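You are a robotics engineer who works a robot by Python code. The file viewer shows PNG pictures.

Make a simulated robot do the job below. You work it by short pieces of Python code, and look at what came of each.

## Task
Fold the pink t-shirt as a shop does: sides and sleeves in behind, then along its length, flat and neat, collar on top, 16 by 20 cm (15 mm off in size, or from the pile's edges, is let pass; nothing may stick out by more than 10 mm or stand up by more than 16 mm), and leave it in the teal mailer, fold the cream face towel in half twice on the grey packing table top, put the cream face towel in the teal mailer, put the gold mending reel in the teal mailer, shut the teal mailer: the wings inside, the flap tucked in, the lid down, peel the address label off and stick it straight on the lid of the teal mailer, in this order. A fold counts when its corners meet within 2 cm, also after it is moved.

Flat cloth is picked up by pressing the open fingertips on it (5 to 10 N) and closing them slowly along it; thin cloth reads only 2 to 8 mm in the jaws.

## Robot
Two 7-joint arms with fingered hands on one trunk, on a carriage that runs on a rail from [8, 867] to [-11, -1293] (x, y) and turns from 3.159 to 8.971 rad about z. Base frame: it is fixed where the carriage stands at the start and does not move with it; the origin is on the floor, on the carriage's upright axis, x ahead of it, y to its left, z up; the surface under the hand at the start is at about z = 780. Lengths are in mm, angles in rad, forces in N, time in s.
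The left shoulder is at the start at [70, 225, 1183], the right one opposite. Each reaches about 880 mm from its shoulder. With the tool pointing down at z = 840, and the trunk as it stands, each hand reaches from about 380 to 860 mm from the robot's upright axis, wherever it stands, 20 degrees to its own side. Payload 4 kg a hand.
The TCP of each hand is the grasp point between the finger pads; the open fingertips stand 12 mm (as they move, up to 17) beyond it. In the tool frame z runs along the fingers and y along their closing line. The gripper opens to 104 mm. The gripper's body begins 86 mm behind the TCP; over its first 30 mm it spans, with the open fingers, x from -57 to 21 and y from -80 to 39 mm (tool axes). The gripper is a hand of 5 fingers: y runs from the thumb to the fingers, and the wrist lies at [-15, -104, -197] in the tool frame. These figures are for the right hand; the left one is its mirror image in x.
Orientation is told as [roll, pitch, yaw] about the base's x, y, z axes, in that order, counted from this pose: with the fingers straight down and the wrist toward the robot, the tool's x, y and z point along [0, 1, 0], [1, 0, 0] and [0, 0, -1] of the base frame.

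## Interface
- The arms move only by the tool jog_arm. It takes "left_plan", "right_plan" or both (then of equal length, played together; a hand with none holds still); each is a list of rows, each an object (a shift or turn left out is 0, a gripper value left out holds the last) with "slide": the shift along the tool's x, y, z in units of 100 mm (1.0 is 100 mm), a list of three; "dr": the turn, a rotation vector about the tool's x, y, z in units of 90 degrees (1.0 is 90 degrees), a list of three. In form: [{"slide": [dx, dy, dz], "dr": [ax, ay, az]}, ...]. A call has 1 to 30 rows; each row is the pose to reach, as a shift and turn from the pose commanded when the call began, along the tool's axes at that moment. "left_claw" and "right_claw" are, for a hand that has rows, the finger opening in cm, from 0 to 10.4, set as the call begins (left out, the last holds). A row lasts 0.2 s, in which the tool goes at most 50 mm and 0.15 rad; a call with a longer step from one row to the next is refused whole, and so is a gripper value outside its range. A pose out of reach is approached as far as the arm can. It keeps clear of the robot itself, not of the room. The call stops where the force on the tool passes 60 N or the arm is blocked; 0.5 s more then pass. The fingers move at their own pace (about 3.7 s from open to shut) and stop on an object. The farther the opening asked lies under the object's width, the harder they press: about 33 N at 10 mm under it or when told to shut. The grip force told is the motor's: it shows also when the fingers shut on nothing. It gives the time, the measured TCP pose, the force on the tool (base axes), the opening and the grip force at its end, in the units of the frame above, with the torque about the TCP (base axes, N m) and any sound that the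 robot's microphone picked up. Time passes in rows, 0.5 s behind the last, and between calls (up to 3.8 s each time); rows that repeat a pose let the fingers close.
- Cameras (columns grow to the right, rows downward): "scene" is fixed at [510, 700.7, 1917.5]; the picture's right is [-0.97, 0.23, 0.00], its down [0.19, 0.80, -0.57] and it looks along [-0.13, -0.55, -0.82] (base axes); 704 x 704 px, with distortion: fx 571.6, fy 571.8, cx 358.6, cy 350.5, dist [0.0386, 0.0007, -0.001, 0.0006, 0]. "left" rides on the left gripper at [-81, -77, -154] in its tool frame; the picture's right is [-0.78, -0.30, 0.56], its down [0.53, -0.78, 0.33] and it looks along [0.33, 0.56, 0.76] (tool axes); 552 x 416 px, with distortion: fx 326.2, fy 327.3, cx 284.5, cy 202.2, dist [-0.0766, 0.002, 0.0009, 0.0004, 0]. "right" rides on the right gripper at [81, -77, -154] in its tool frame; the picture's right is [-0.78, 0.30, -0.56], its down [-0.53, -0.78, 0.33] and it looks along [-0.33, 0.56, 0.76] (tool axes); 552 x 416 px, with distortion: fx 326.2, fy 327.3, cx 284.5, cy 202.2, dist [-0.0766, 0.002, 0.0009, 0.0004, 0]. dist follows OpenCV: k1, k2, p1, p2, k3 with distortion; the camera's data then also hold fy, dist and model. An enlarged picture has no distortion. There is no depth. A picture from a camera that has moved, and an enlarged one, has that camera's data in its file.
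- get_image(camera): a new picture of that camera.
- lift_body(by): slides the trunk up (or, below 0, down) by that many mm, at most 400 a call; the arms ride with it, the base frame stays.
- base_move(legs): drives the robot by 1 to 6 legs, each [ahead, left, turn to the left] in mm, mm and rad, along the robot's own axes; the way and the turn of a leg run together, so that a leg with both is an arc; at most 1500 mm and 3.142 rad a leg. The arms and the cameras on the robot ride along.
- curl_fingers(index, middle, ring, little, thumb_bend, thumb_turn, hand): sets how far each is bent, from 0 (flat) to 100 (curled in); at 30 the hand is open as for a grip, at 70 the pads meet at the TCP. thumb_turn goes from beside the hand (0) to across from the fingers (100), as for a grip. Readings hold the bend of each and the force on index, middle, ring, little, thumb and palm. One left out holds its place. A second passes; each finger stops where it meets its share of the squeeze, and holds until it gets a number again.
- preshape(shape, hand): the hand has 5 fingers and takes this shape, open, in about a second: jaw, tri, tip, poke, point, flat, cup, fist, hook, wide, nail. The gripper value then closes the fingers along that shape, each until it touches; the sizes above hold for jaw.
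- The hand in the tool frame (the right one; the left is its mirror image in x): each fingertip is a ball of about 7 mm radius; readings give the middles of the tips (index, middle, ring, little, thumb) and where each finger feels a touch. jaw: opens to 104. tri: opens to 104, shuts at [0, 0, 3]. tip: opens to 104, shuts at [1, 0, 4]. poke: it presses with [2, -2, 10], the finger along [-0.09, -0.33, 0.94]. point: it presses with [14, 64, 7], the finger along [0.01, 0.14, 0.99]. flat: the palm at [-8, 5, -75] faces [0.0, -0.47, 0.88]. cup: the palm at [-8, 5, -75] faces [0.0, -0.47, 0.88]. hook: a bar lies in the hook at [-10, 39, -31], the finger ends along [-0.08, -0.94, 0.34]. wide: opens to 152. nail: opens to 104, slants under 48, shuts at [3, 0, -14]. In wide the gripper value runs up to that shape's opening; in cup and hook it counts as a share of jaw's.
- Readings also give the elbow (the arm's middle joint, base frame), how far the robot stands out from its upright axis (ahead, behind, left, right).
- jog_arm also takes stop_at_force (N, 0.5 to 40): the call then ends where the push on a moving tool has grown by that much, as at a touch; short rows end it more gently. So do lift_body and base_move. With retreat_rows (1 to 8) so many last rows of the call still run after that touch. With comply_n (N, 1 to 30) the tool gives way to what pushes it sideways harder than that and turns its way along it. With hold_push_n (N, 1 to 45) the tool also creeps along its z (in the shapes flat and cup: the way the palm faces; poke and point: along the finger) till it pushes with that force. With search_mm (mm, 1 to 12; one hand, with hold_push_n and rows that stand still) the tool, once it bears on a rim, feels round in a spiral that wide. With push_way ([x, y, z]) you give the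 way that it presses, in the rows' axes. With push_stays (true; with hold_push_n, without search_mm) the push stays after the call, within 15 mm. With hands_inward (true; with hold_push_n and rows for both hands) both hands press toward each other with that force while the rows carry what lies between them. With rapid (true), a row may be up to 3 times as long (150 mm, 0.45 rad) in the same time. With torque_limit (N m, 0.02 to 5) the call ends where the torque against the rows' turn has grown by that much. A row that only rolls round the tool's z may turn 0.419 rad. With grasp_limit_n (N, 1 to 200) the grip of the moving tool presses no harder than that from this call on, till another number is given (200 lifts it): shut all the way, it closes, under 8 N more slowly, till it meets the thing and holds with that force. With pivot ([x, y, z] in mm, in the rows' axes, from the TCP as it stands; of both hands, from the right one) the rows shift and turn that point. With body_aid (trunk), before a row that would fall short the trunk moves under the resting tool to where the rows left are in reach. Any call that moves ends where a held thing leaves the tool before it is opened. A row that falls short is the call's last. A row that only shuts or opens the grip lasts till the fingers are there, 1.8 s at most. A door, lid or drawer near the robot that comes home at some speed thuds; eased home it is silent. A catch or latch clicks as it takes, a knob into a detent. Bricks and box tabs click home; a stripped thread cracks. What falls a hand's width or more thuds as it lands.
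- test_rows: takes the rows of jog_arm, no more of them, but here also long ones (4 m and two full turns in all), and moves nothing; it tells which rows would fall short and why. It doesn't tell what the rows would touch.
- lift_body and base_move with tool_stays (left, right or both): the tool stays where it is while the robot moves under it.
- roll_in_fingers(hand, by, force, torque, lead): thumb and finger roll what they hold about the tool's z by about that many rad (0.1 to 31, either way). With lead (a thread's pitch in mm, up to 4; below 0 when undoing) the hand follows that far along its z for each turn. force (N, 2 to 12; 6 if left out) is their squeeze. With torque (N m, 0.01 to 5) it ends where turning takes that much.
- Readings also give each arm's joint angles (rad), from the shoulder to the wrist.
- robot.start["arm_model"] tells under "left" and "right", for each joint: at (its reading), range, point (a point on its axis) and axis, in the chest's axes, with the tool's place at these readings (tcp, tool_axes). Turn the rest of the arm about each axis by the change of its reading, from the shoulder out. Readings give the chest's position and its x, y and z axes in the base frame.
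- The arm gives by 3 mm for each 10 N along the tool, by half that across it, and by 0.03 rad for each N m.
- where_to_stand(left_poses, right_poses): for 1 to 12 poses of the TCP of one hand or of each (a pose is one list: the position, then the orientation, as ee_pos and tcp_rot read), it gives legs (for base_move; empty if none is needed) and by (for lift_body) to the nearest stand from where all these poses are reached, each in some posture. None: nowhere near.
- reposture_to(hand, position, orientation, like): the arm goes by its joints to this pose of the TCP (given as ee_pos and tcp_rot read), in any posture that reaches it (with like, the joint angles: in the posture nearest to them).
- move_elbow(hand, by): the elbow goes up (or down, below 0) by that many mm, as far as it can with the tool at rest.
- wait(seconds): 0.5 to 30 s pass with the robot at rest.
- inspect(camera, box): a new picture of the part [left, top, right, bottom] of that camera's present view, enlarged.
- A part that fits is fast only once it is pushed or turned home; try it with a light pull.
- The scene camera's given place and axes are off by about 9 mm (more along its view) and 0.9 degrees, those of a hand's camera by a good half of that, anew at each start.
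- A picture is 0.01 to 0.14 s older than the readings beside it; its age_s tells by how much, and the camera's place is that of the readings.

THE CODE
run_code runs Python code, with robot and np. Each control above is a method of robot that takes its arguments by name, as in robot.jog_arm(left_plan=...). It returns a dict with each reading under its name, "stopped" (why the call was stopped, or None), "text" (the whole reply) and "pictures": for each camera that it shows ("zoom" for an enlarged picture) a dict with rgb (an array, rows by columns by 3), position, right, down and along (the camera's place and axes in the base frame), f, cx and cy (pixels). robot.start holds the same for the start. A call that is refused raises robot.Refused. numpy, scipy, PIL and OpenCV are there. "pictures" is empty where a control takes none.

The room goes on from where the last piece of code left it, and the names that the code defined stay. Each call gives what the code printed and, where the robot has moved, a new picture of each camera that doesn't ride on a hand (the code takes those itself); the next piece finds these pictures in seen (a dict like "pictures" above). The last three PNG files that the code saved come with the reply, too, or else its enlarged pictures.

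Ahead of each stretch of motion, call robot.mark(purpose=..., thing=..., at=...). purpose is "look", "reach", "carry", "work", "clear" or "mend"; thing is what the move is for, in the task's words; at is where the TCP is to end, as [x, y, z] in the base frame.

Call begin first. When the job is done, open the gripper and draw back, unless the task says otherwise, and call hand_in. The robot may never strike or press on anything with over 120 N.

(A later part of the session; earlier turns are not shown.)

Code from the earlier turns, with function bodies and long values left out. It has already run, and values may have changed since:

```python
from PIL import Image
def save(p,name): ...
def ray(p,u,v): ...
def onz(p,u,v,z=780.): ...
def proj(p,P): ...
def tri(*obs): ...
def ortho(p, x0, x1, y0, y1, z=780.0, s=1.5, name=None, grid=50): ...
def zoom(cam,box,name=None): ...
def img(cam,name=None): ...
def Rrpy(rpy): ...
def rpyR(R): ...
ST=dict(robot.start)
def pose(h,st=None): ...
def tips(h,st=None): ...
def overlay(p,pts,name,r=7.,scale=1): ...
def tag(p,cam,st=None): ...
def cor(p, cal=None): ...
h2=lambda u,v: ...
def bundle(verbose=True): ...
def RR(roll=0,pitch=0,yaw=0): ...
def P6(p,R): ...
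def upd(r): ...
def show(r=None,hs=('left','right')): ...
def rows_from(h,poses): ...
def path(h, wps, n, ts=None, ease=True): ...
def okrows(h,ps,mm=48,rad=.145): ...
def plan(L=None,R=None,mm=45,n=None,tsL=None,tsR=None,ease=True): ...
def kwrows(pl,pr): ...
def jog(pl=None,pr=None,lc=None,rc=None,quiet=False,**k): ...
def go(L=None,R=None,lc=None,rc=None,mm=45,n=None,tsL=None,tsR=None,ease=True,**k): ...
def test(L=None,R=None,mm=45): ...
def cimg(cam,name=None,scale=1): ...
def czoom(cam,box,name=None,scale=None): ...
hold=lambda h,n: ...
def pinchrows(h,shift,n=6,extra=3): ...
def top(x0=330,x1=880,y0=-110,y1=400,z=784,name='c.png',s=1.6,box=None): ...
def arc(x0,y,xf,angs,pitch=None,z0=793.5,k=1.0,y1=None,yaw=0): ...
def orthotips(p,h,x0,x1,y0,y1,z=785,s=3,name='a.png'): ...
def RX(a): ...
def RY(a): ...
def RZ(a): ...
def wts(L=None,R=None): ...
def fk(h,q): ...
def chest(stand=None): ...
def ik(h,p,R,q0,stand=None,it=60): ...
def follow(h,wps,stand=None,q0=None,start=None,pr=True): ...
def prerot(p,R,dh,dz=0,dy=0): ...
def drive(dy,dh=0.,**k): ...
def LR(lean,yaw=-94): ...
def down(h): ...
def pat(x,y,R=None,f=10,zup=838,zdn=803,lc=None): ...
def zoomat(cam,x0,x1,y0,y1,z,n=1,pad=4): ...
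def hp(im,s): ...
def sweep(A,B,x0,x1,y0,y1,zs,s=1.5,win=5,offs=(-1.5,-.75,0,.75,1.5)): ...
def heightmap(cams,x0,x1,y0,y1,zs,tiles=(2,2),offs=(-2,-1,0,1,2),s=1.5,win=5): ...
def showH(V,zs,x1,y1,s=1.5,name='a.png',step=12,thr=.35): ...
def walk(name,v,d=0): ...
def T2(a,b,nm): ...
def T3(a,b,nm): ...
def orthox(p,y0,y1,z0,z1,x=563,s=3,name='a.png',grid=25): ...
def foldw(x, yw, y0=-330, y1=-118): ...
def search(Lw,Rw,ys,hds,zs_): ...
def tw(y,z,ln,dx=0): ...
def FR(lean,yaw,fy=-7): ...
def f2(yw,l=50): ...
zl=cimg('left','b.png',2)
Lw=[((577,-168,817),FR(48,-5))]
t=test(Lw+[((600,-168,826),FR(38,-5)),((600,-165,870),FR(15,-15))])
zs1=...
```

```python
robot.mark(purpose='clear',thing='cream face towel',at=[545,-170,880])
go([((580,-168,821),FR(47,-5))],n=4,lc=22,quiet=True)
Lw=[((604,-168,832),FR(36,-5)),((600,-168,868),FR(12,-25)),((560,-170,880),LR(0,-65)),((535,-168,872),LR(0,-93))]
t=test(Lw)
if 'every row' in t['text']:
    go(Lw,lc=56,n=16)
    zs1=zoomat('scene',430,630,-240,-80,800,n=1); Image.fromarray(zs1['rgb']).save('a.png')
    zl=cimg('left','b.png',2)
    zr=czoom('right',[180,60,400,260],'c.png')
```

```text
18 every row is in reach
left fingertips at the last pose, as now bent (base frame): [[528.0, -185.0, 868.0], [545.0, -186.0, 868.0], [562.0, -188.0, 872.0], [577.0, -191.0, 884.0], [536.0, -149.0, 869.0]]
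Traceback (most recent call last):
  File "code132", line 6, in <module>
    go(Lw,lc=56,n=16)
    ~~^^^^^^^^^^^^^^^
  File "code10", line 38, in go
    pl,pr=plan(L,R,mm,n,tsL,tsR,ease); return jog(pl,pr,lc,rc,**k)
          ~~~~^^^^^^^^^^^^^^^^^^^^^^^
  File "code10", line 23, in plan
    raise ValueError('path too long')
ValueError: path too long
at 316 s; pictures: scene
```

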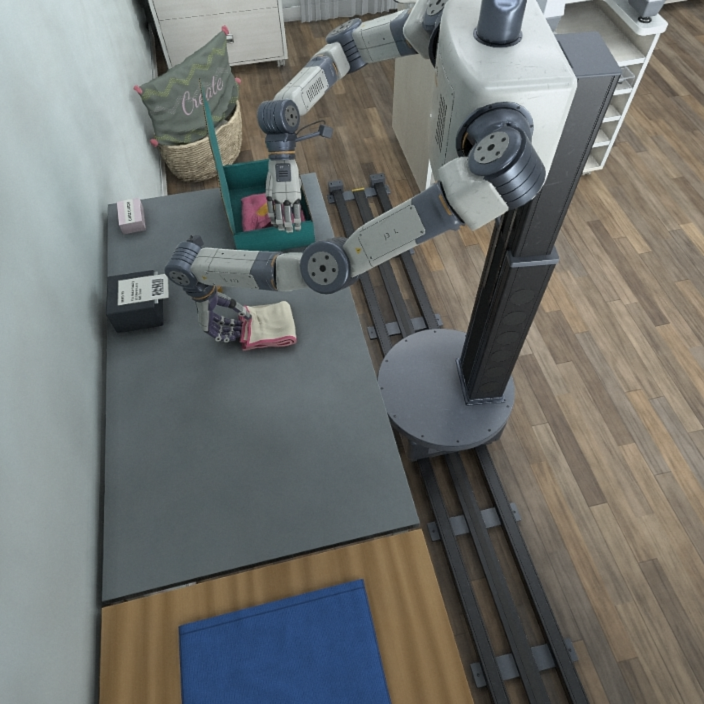

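```python
go(Lw,lc=56)
zs1=zoomat('scene',430,630,-240,-80,800,n=1); Image.fromarray(zs1['rgb']).save('a.png')
zl=cimg('left','b.png',2)
zr=czoom('right',[180,60,400,260],'c.png')
```

```text
left [ 535.5 -168.3  872.8] [  0.   -0.3 -93.1] F [-0.2, -0.4, 0.3] open 53.5 grip 0.0 ff [0.0, 0.0, 0.0, 0.0, 0.0, 0.0] elbow [323.0, 156.0, 1083.0]
at 319 s; pictures: scene, a.png, b.png, c.png
```

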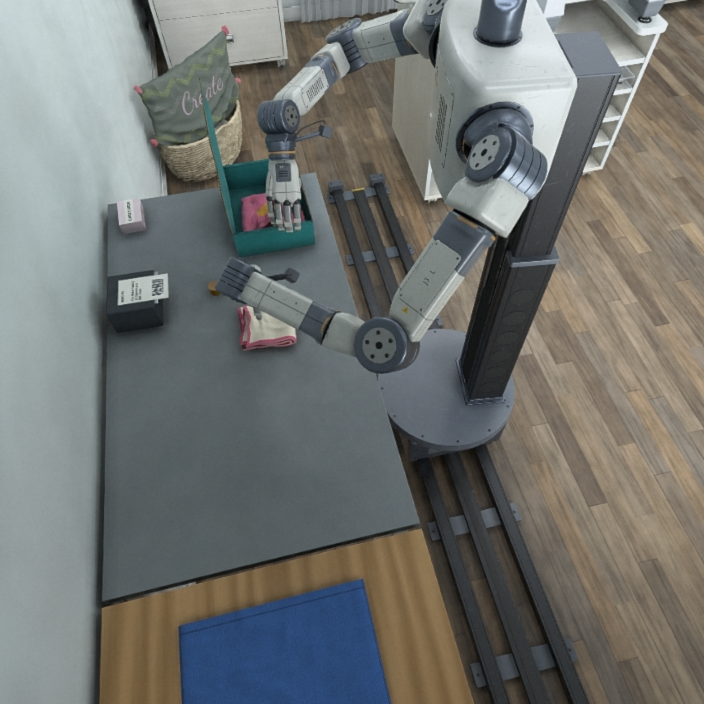

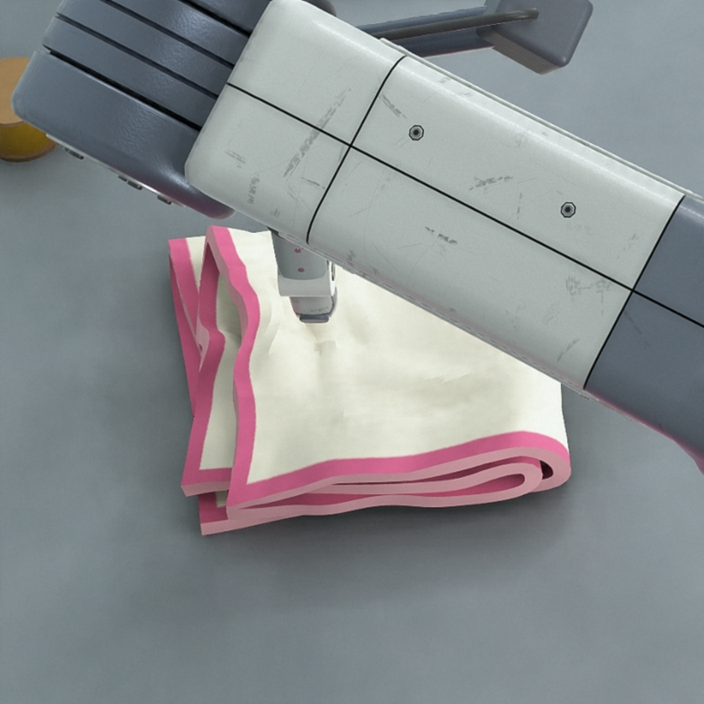

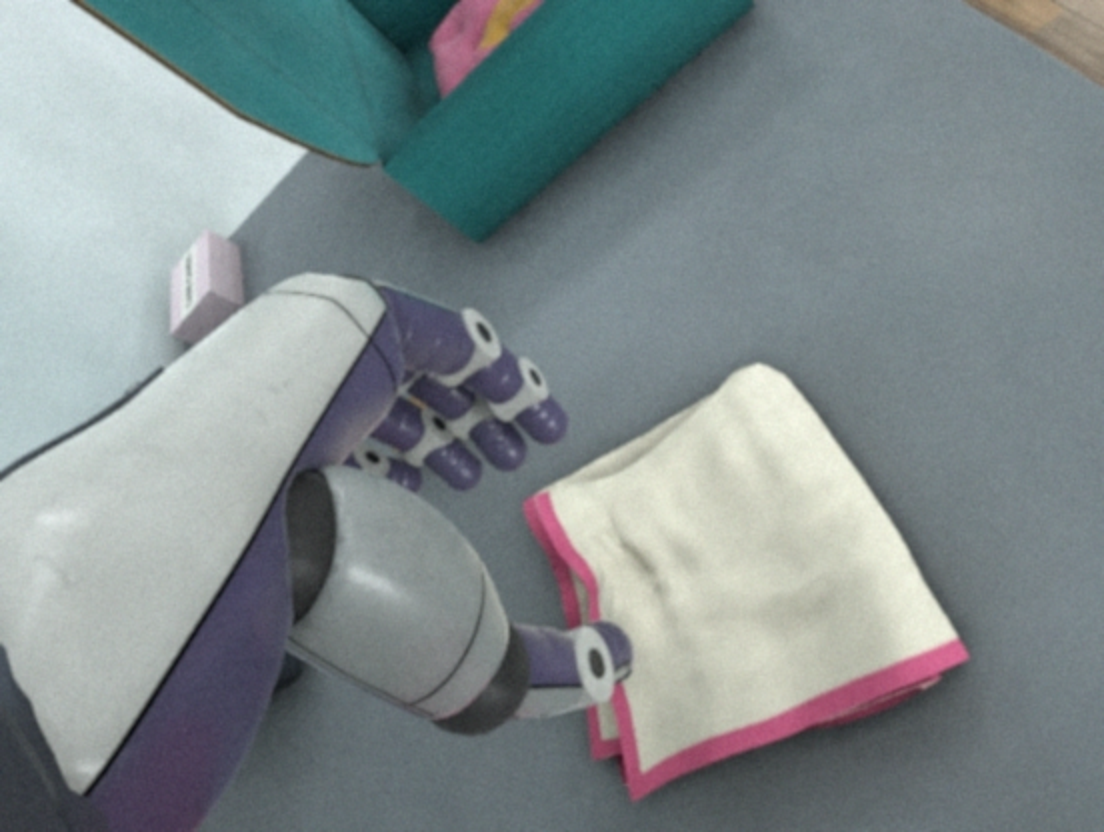

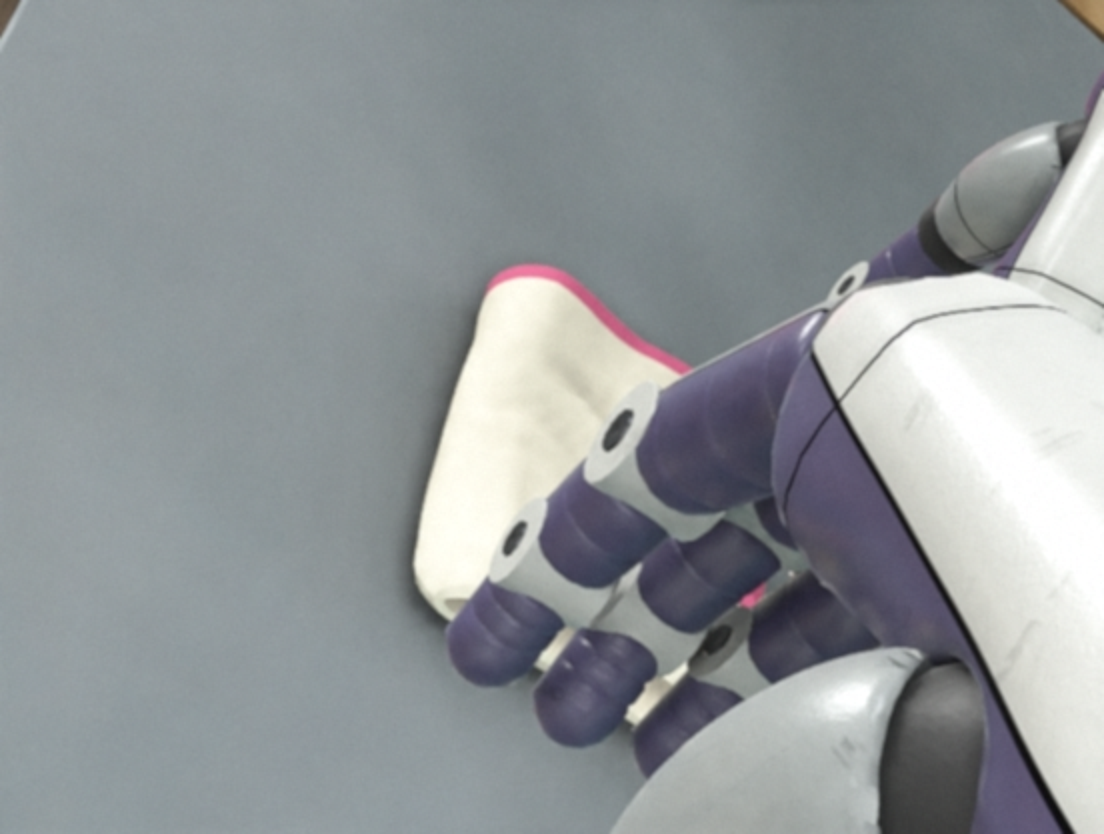

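```python
zs3=zoomat('scene',560,610,-135,-95,795,n=2,pad=0); Image.fromarray(zs3['rgb']).save('a.png')
zl3=czoom('left',[280,350,350,410],'b.png')
```

```text
at 319 s; pictures: a.png, b.png
```

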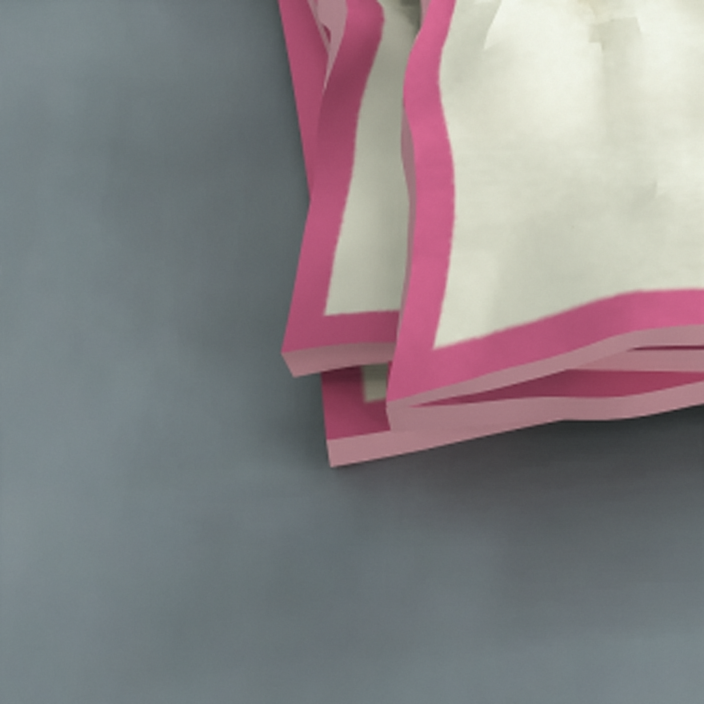

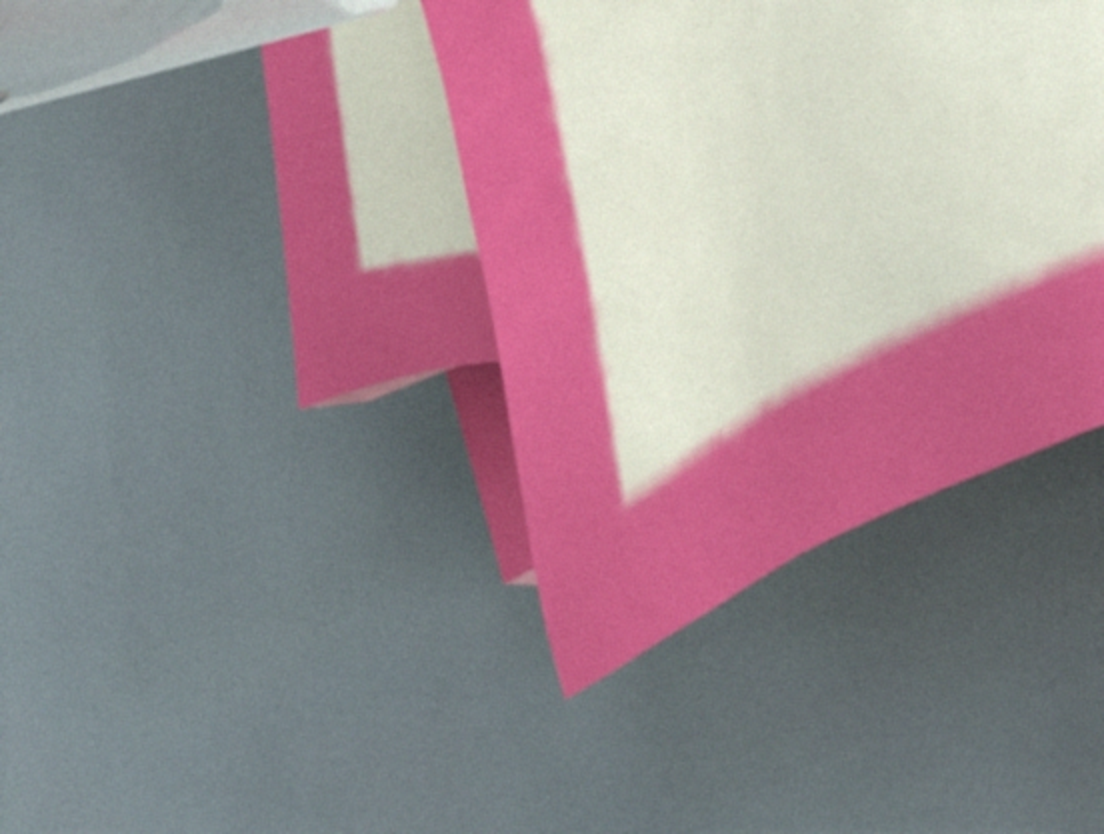

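```python
Cn={}
for nm,a,b in [('NB',(386,404),(568,697)),('NT',(281,353),(301,408)),('FB',(327,440),(506,582))]:
    Cn[nm],e=tri((zs3,*a),(cor(zl3),*h2(*b))); print(nm,Cn[nm],e)
Cn['FT']=np.array([582.6,-113.9,790])+(Cn['FB']-[592.3,-112.1,785.5])
for a in Cn:
    for b in Cn:
        if a<b: print(a,b,round(np.linalg.norm((Cn[a]-Cn[b])[:2]),1),round(np.linalg.norm(Cn[a]-Cn[b]),1))
```

```text
NB [ 582.1 -101.6  805.8] [0.5, 0.5]
NT [ 596.5 -120.2  797.9] [0.4, 0.4]
FB [ 592.6 -109.   789.5] [0.4, 0.4]
NB NT 23.5 24.8
FB NB 12.8 20.7
FB NT 11.9 14.5
FB FT 9.9 10.8
FT NB 9.2 14.9
FT NT 16.5 17.0
at 319 s; pictures: none, as the robot has not moved
```

```python
zs3=zoomat('scene',560,600,-235,-100,800,n=2,pad=0); Image.fromarray(zs3['rgb']).resize((1056,1056),Image.BICUBIC).save('a.png')
zl3=czoom('left',[250,235,370,410],'b.png')
ortho(cor(zl3),540,620,-245,-90,z=800,s=6,name='c.png',grid=10);
```

```text
at 319 s; pictures: a.png, b.png, c.png
```

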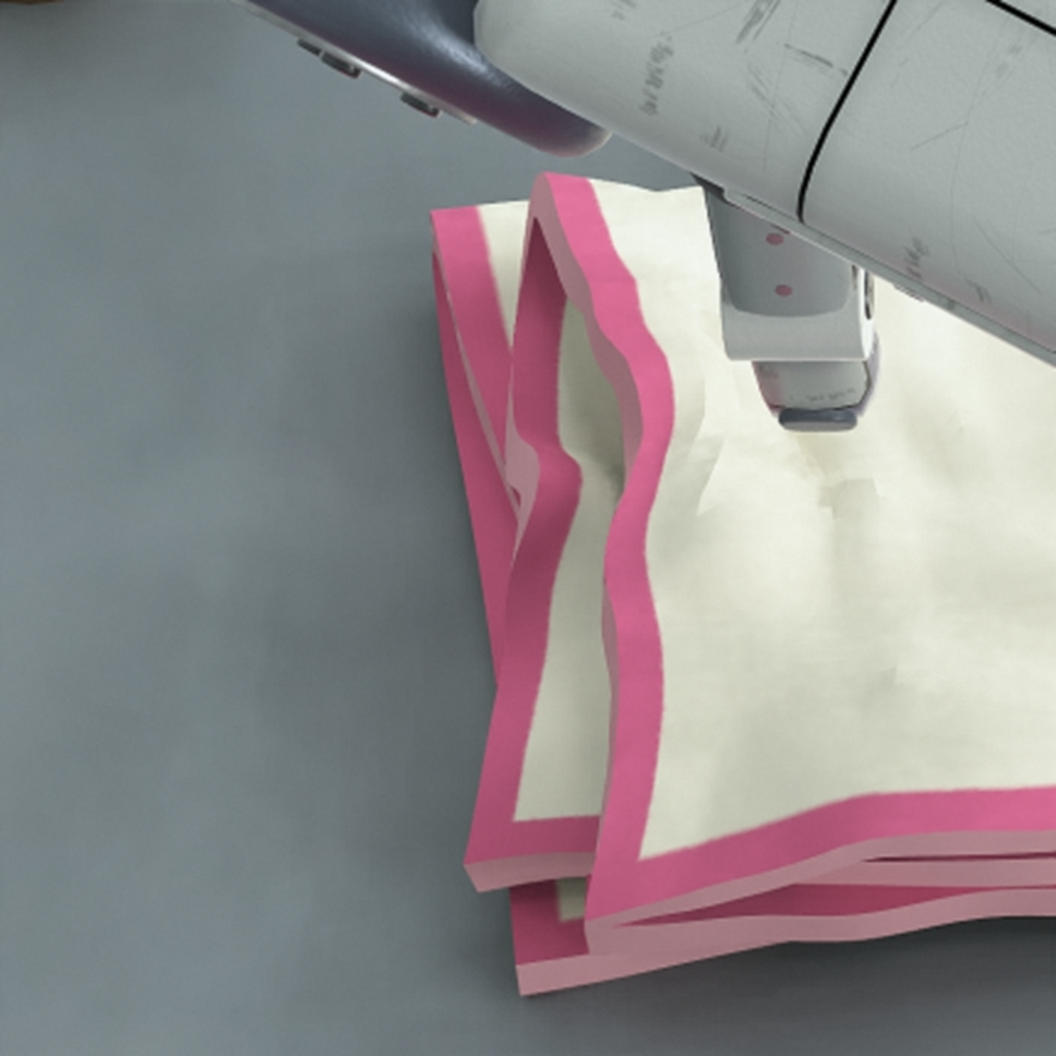

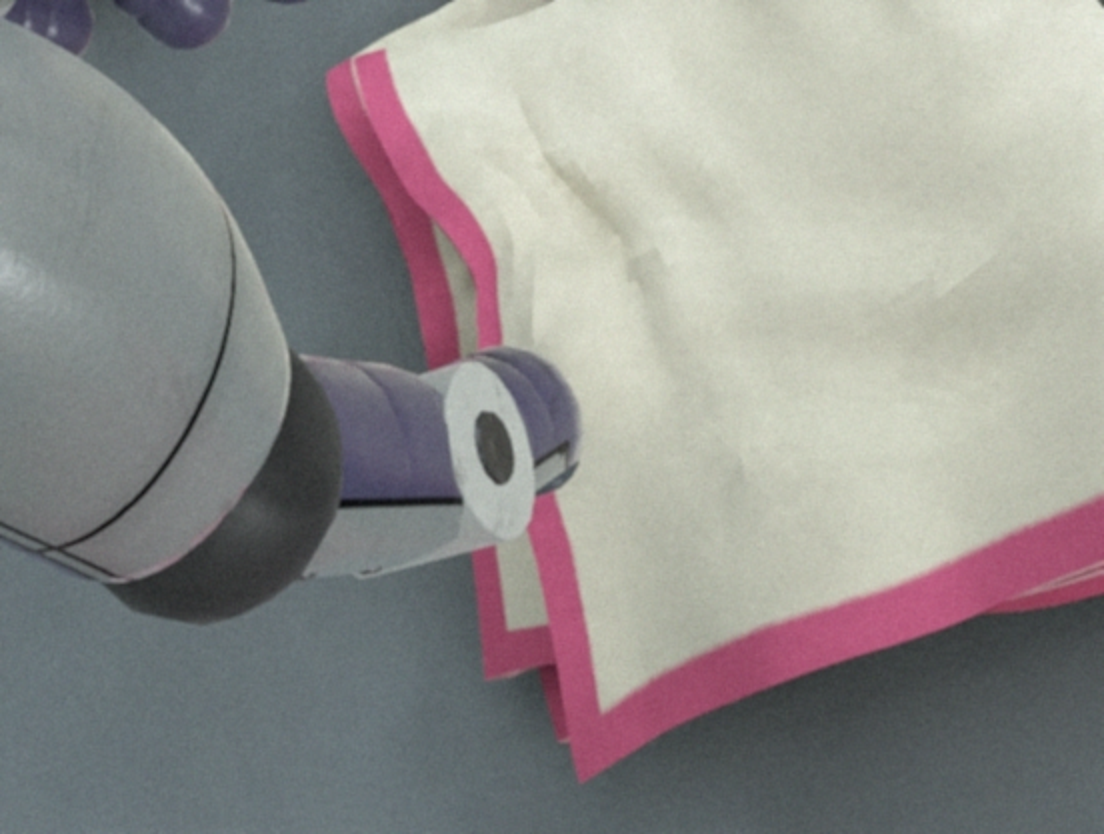

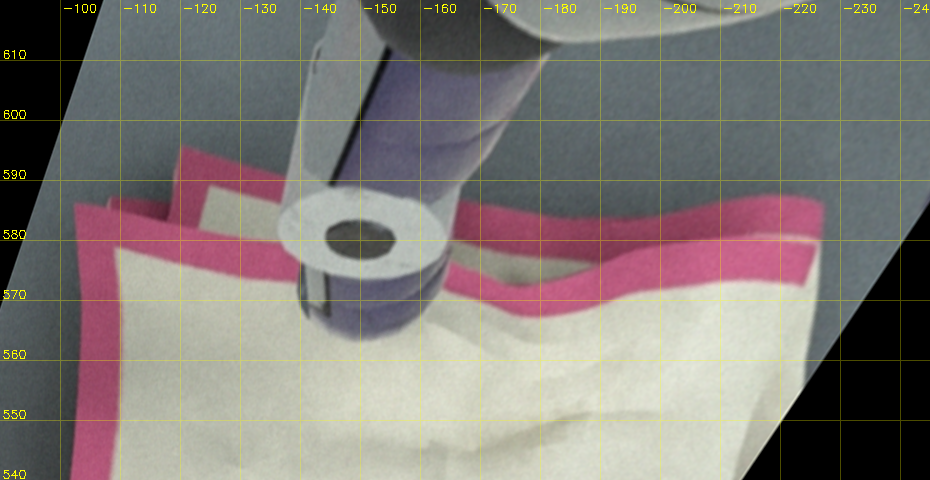

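```python
robot.mark(purpose='mend',thing='cream face towel',at=[566,-109,811])
Rm=LR(-25,-92)
Lw=[((558,-112,850),LR(-18,-92)),((566,-98,826),Rm),((566,-100,812),Rm)]
t=test(Lw)
if 'every row' in t['text']:
    go(Lw,lc=22,n=10)
    print(tips('left'))
    zl3=czoom('left',[220,170,440,400],'b.png')
    zs3=zoomat('scene',530,610,-160,-80,800,n=1,pad=0); Image.fromarray(zs3['rgb']).save('a.png')
```

```text
4 every row is in reach
left fingertips at the last pose, as now bent (base frame): [[558.0, -132.0, 823.0], [575.0, -133.0, 823.0], [592.0, -133.0, 826.0], [606.0, -129.0, 839.0], [567.0, -68.0, 794.0]]
left [565.1 -99.6 811.6] [  1.  -25.  -92.5] F [-0.6, -0.3, -0.3] open 19.8 grip 0.1 ff [0.0, 0.1, 0.1, 0.0, 0.0, 0.1] elbow [290.0, 151.0, 1051.0]
[[ 558.7 -116.9  815.8]
 [ 575.4 -118.   815.4]
 [ 592.9 -117.1  819.8]
 [ 606.6 -114.9  832.3]
 [ 566.4  -83.9  800.3]]
at 322 s; pictures: scene, b.png, a.png
```

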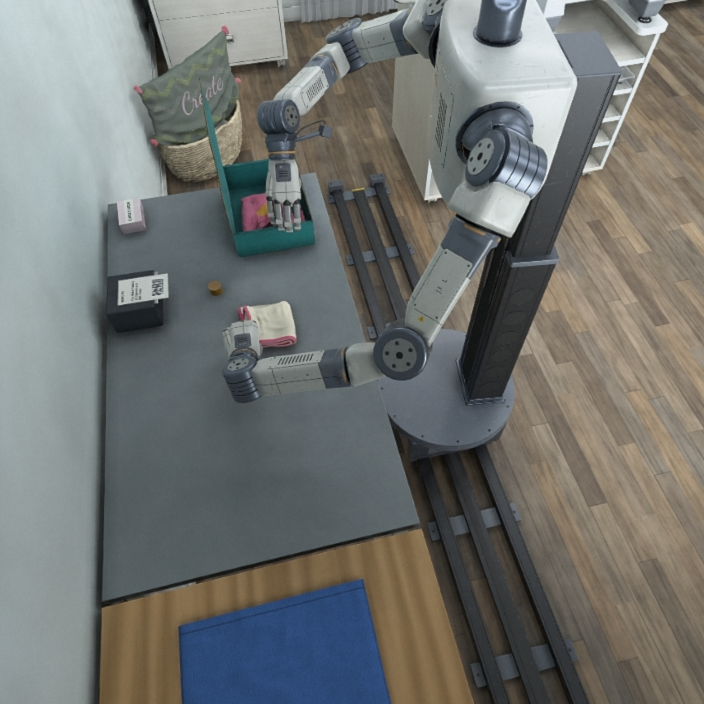

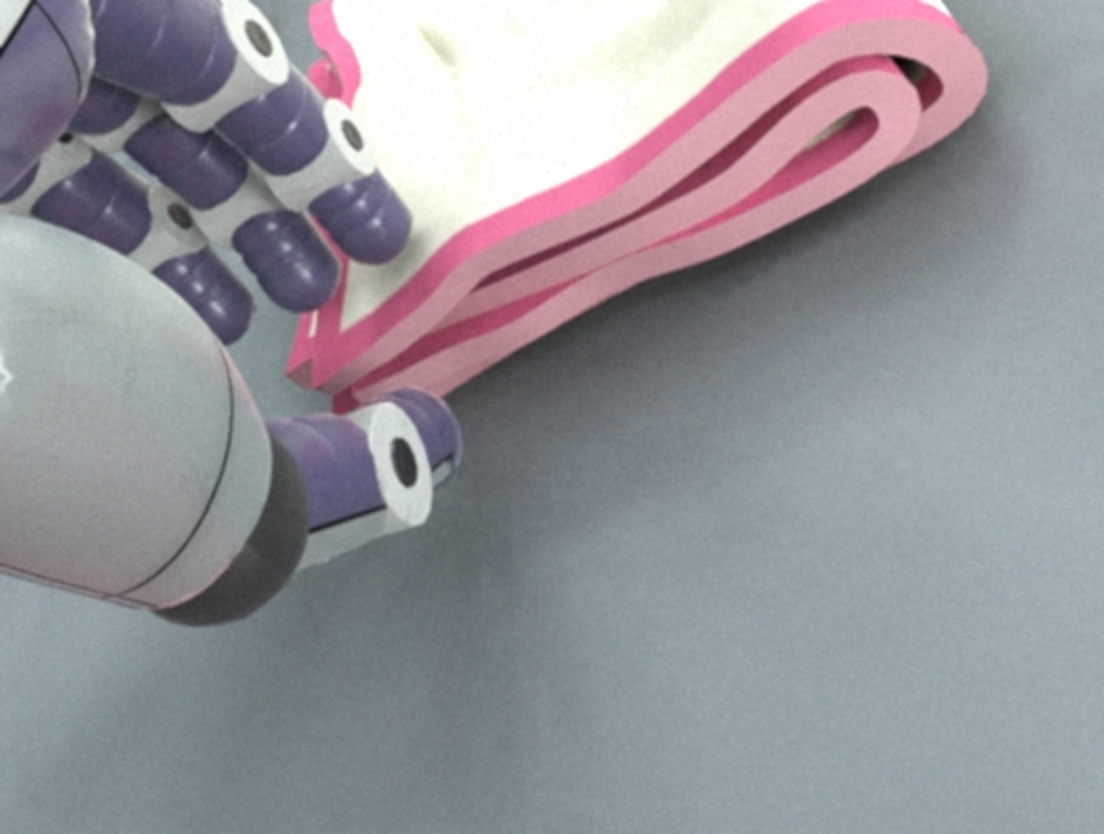

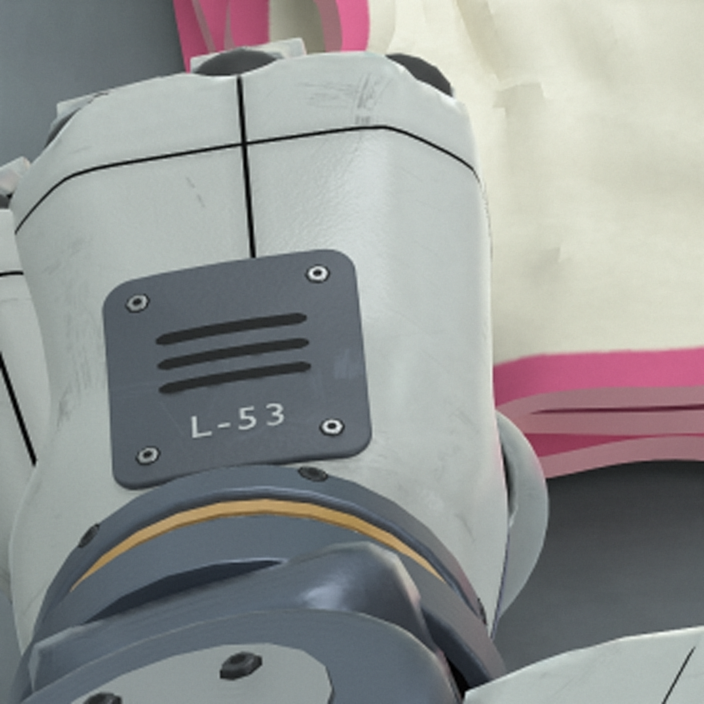

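```python
def ony(p,u,v,y):
    o,d=ray(p,u,v) if isinstance(ray(p,u,v),tuple) else (np.array(p['position']),ray(p,u,v))
    return o+d*(y-o[1])/d[1]
def onx(p,u,v,x):
    o,d=ray(p,u,v) if isinstance(ray(p,u,v),tuple) else (np.array(p['position']),ray(p,u,v))
    return o+d*(x-o[0])/d[0]
c=cor(zl3)
for nm,u,v,y in [('NB corner top',314,387,-101.6),('NB top',400,318,-103),('NB bot',420,332,-103),('NB top2',470,258,-103),('FT top',430,360,-110),('FB bot',470,378,-107),('NT corner',286,374,-120)]:
    print(nm,ony(c,*h2(u,v),y))
```

```text
NB corner top [ 582.9 -101.6  805.1]
NB top [ 562.7 -103.   806.2]
NB bot [ 562.3 -103.   801.4]
NB top2 [ 546.1 -103.   808.5]
FT top [ 569.1 -110.   789. ]
FB bot [ 564.9 -107.   783.1]
NT corner [ 597.2 -120.   796.7]
at 322 s; pictures: none, as the robot has not moved
```

```python
go([((566,-103,809),Rm),((566,-110.5,809),Rm)],n=3,quiet=True)
jog(hold('left',6),lc=0,grasp_limit_n=9)
print(ST['left_fingertips'])
zl3=czoom('left',[220,170,440,400],'b.png')
```

```text
left [ 566.5 -110.   809.2] [  1.  -24.9 -92. ] F [-0.5, 0.1, 0.0] open 0.0 grip 9.8 ff [0.0, 0.1, 0.0, 0.1, 0.0, 0.1] elbow [293.0, 147.0, 1052.0]
[[-6.9, 0.9, 4.1], [11.3, 0.3, 4.6], [27.9, -0.3, -0.5], [43.5, 1.9, -12.3], [1.7, -2.9, 3.1]]
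at 326 s; pictures: scene, b.png
```

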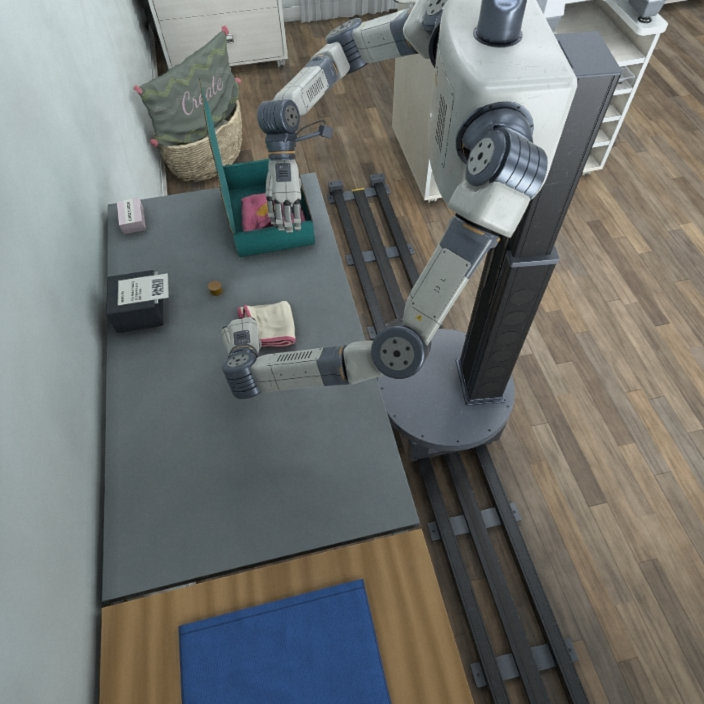

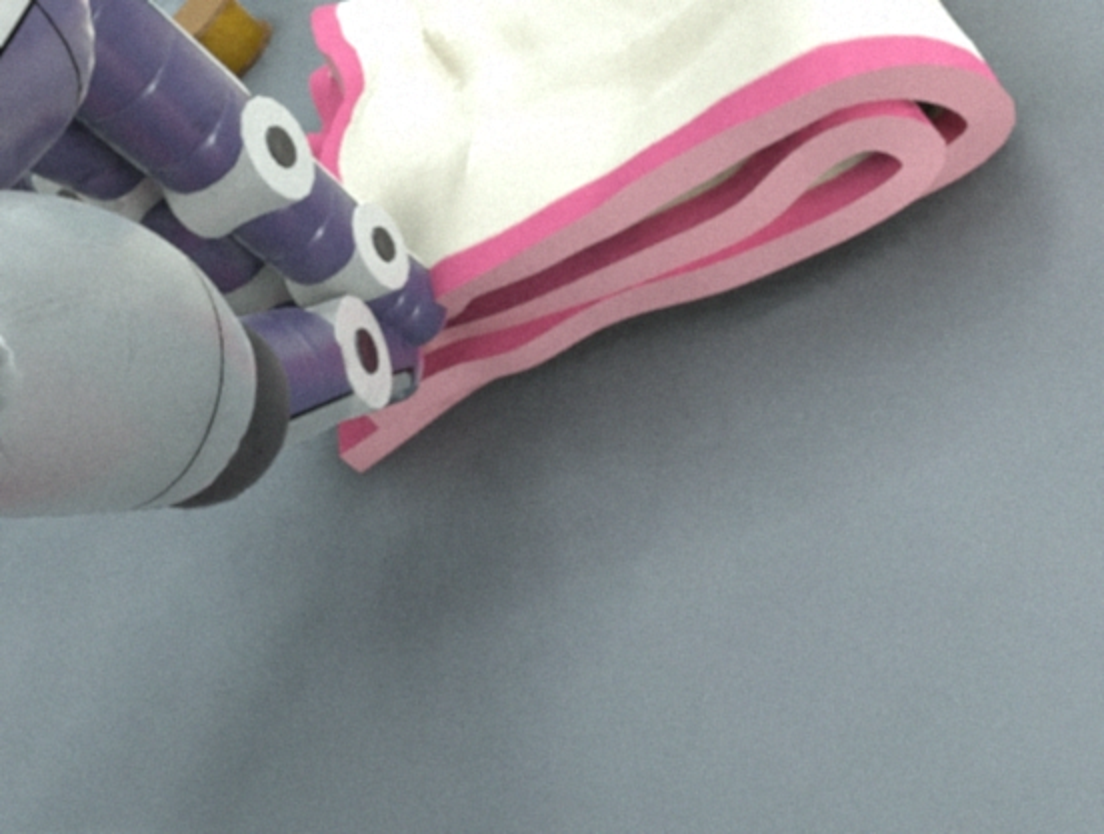

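```python
go([((575,-112,809.5),Rm),((576,-108,822),Rm),((560,-125,858),LR(-8,-92))],n=10,tsL=[.35,.6,1])
zl3=czoom('left',[220,170,520,416],'b.png')
zs3=zoomat('scene',540,610,-180,-90,800,n=1,pad=0); Image.fromarray(zs3['rgb']).save('a.png')
```

```text
left [ 560.1 -124.7  857.9] [  0.2  -8.  -92.1] F [-0.1, -0.1, -0.4] open 0.0 grip 2.9 ff [0.0, 0.0, 0.1, 0.0, 0.0, 0.0] elbow [309.0, 173.0, 1080.0]
at 329 s; pictures: scene, b.png, a.png
```

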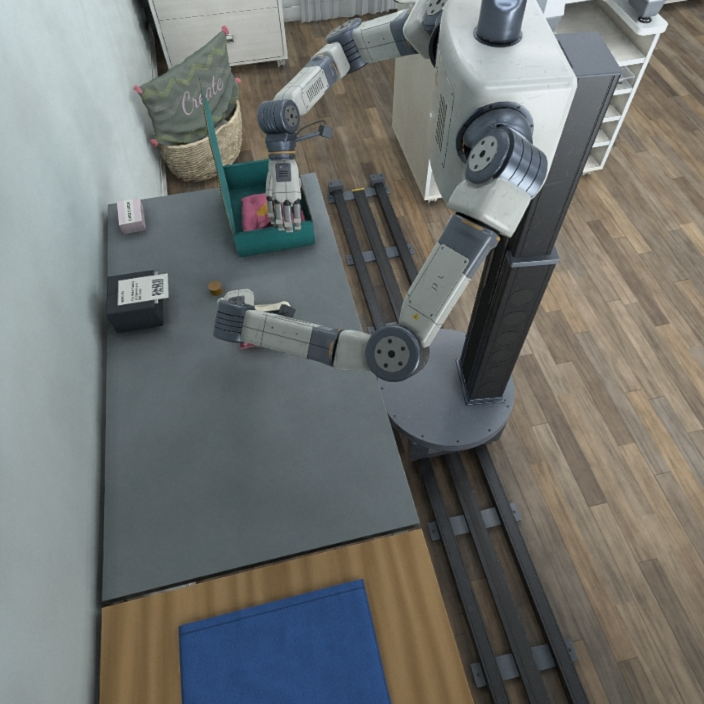

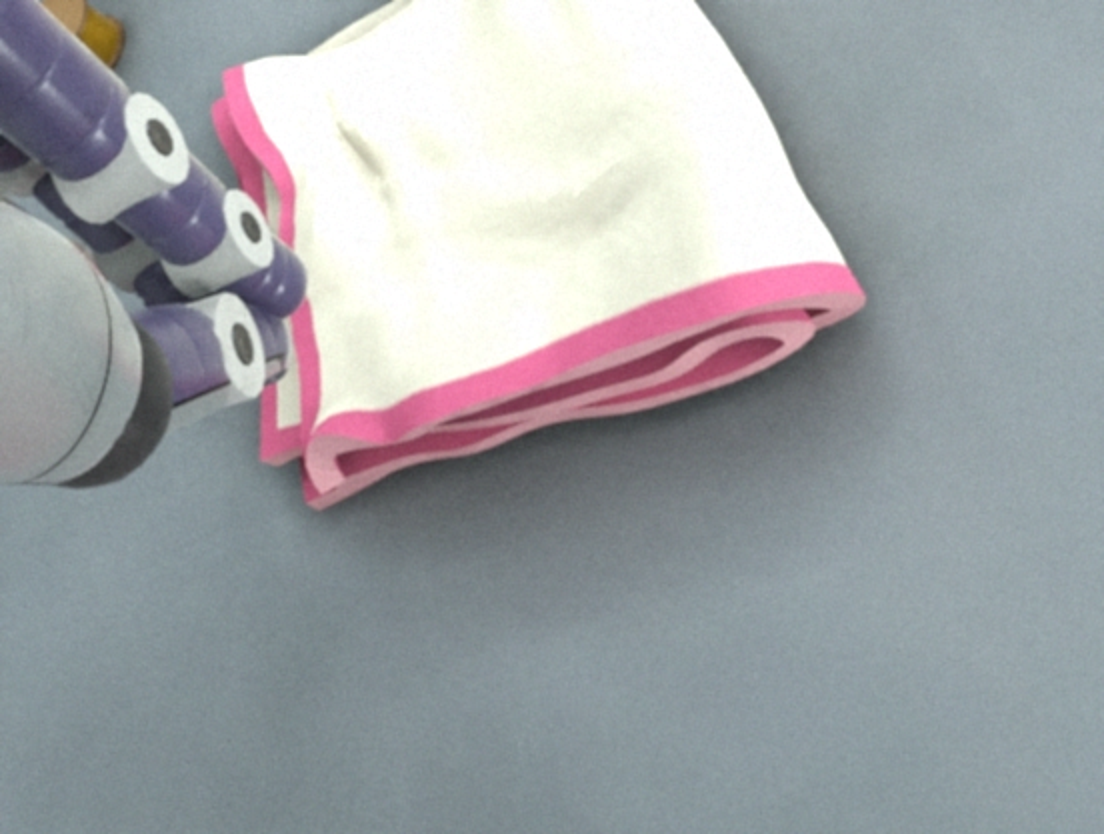

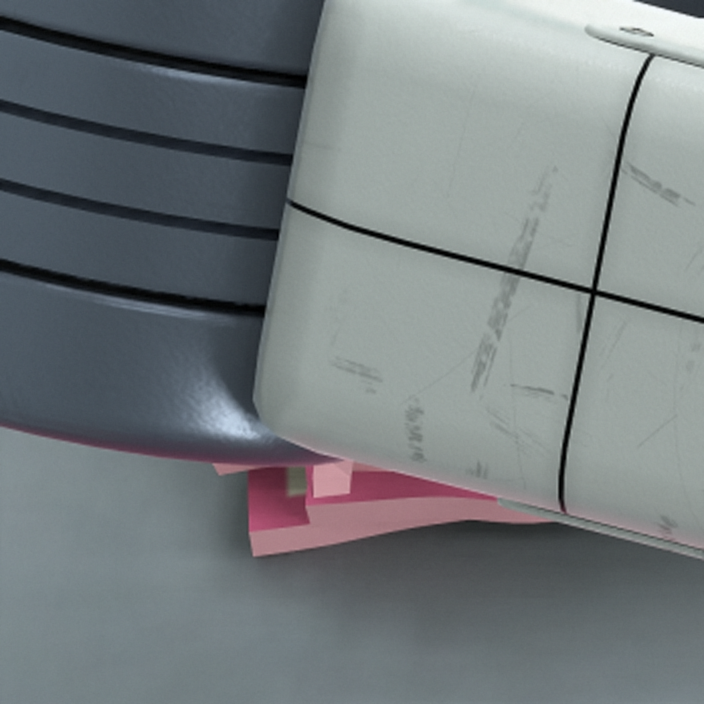

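```python
zl4=czoom('left',[290,280,370,335],'b.png')
```

```text
at 331 s; pictures: b.png
```

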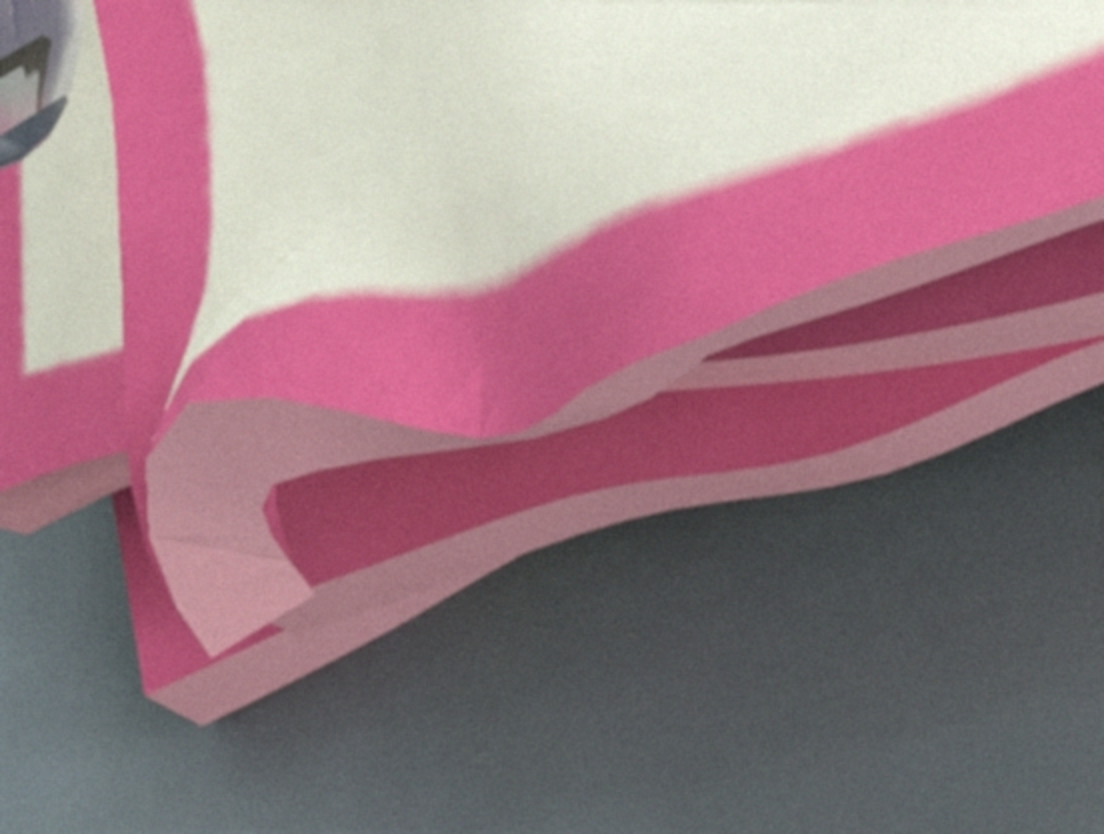

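```python
Cn={}
for nm,a,b in [('NB',(334,496),(263,625)),('FB',(250,530),(146,692)),('FBb',(253,557),(203,724)),('NT',(219,475),(25,533)),('FT',(311,531),(283,631))]:
    Cn[nm],e=tri((zs3,*a),(cor(zl4),*h2(*b))); print(nm,Cn[nm],e)
for a in Cn:
    for b in Cn:
        if a<b: print(a,b,round(np.linalg.norm((Cn[a]-Cn[b])[:2]),1),round(np.linalg.norm(Cn[a]-Cn[b]),1))
```

```text
NB [ 582.2 -108.5  803.2] [0.4, 0.4]
FB [ 596.6 -113.9  790.9] [0.1, 0.1]
FBb [ 597.4 -113.6  784.2] [0.2, 0.2]
NT [ 599.8 -124.   793.1] [0.2, 0.2]
FT [ 587.8 -113.   789.7] [0.8, 0.8]
NB NT 23.5 25.6
FB NB 15.4 19.7
FB FBb 0.9 6.7
FB NT 10.6 10.8
FB FT 8.9 8.9
FBb NB 16.1 24.9
FBb NT 10.6 13.9
FBb FT 9.7 11.1
FT NB 7.2 15.3
FT NT 16.3 16.6
at 331 s; pictures: none, as the robot has not moved
```

```python
def tcp_for_thumb(pt,R,opening,side=-1):
    return np.array(pt,float)-R@np.array([0,side*(opening/2+7.7),3.5])
Rm=LR(-30,-92)
zlA=czoom('left',[260,250,420,360],'a.png')
P1=tcp_for_thumb((560,-88,806),Rm,32); P2=tcp_for_thumb((560,-95,793.5),Rm,32)
print(P1,P2)
go([(P1,Rm),(P2,Rm)],lc=32,n=9)
print(tips('left'))
zl3=czoom('left',[240,200,400,340],'b.png')
```

```text
[ 559.2 -106.8  820.9] [ 559.2 -113.8  808.4]
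left [ 558.7 -114.2  808.4] [  1.3 -29.8 -92.5] F [-0.7, -0.2, -0.4] open 33.7 grip 0.1 ff [0.0, 0.0, 0.0, 0.0, 0.0, 0.0] elbow [287.0, 143.0, 1045.0]
[[ 551.9 -135.4  815.8]
 [ 568.8 -136.2  816.3]
 [ 585.4 -135.5  821.4]
 [ 599.5 -131.8  833.7]
 [ 559.3  -94.7  793.9]]
at 337 s; pictures: scene, a.png, b.png
```

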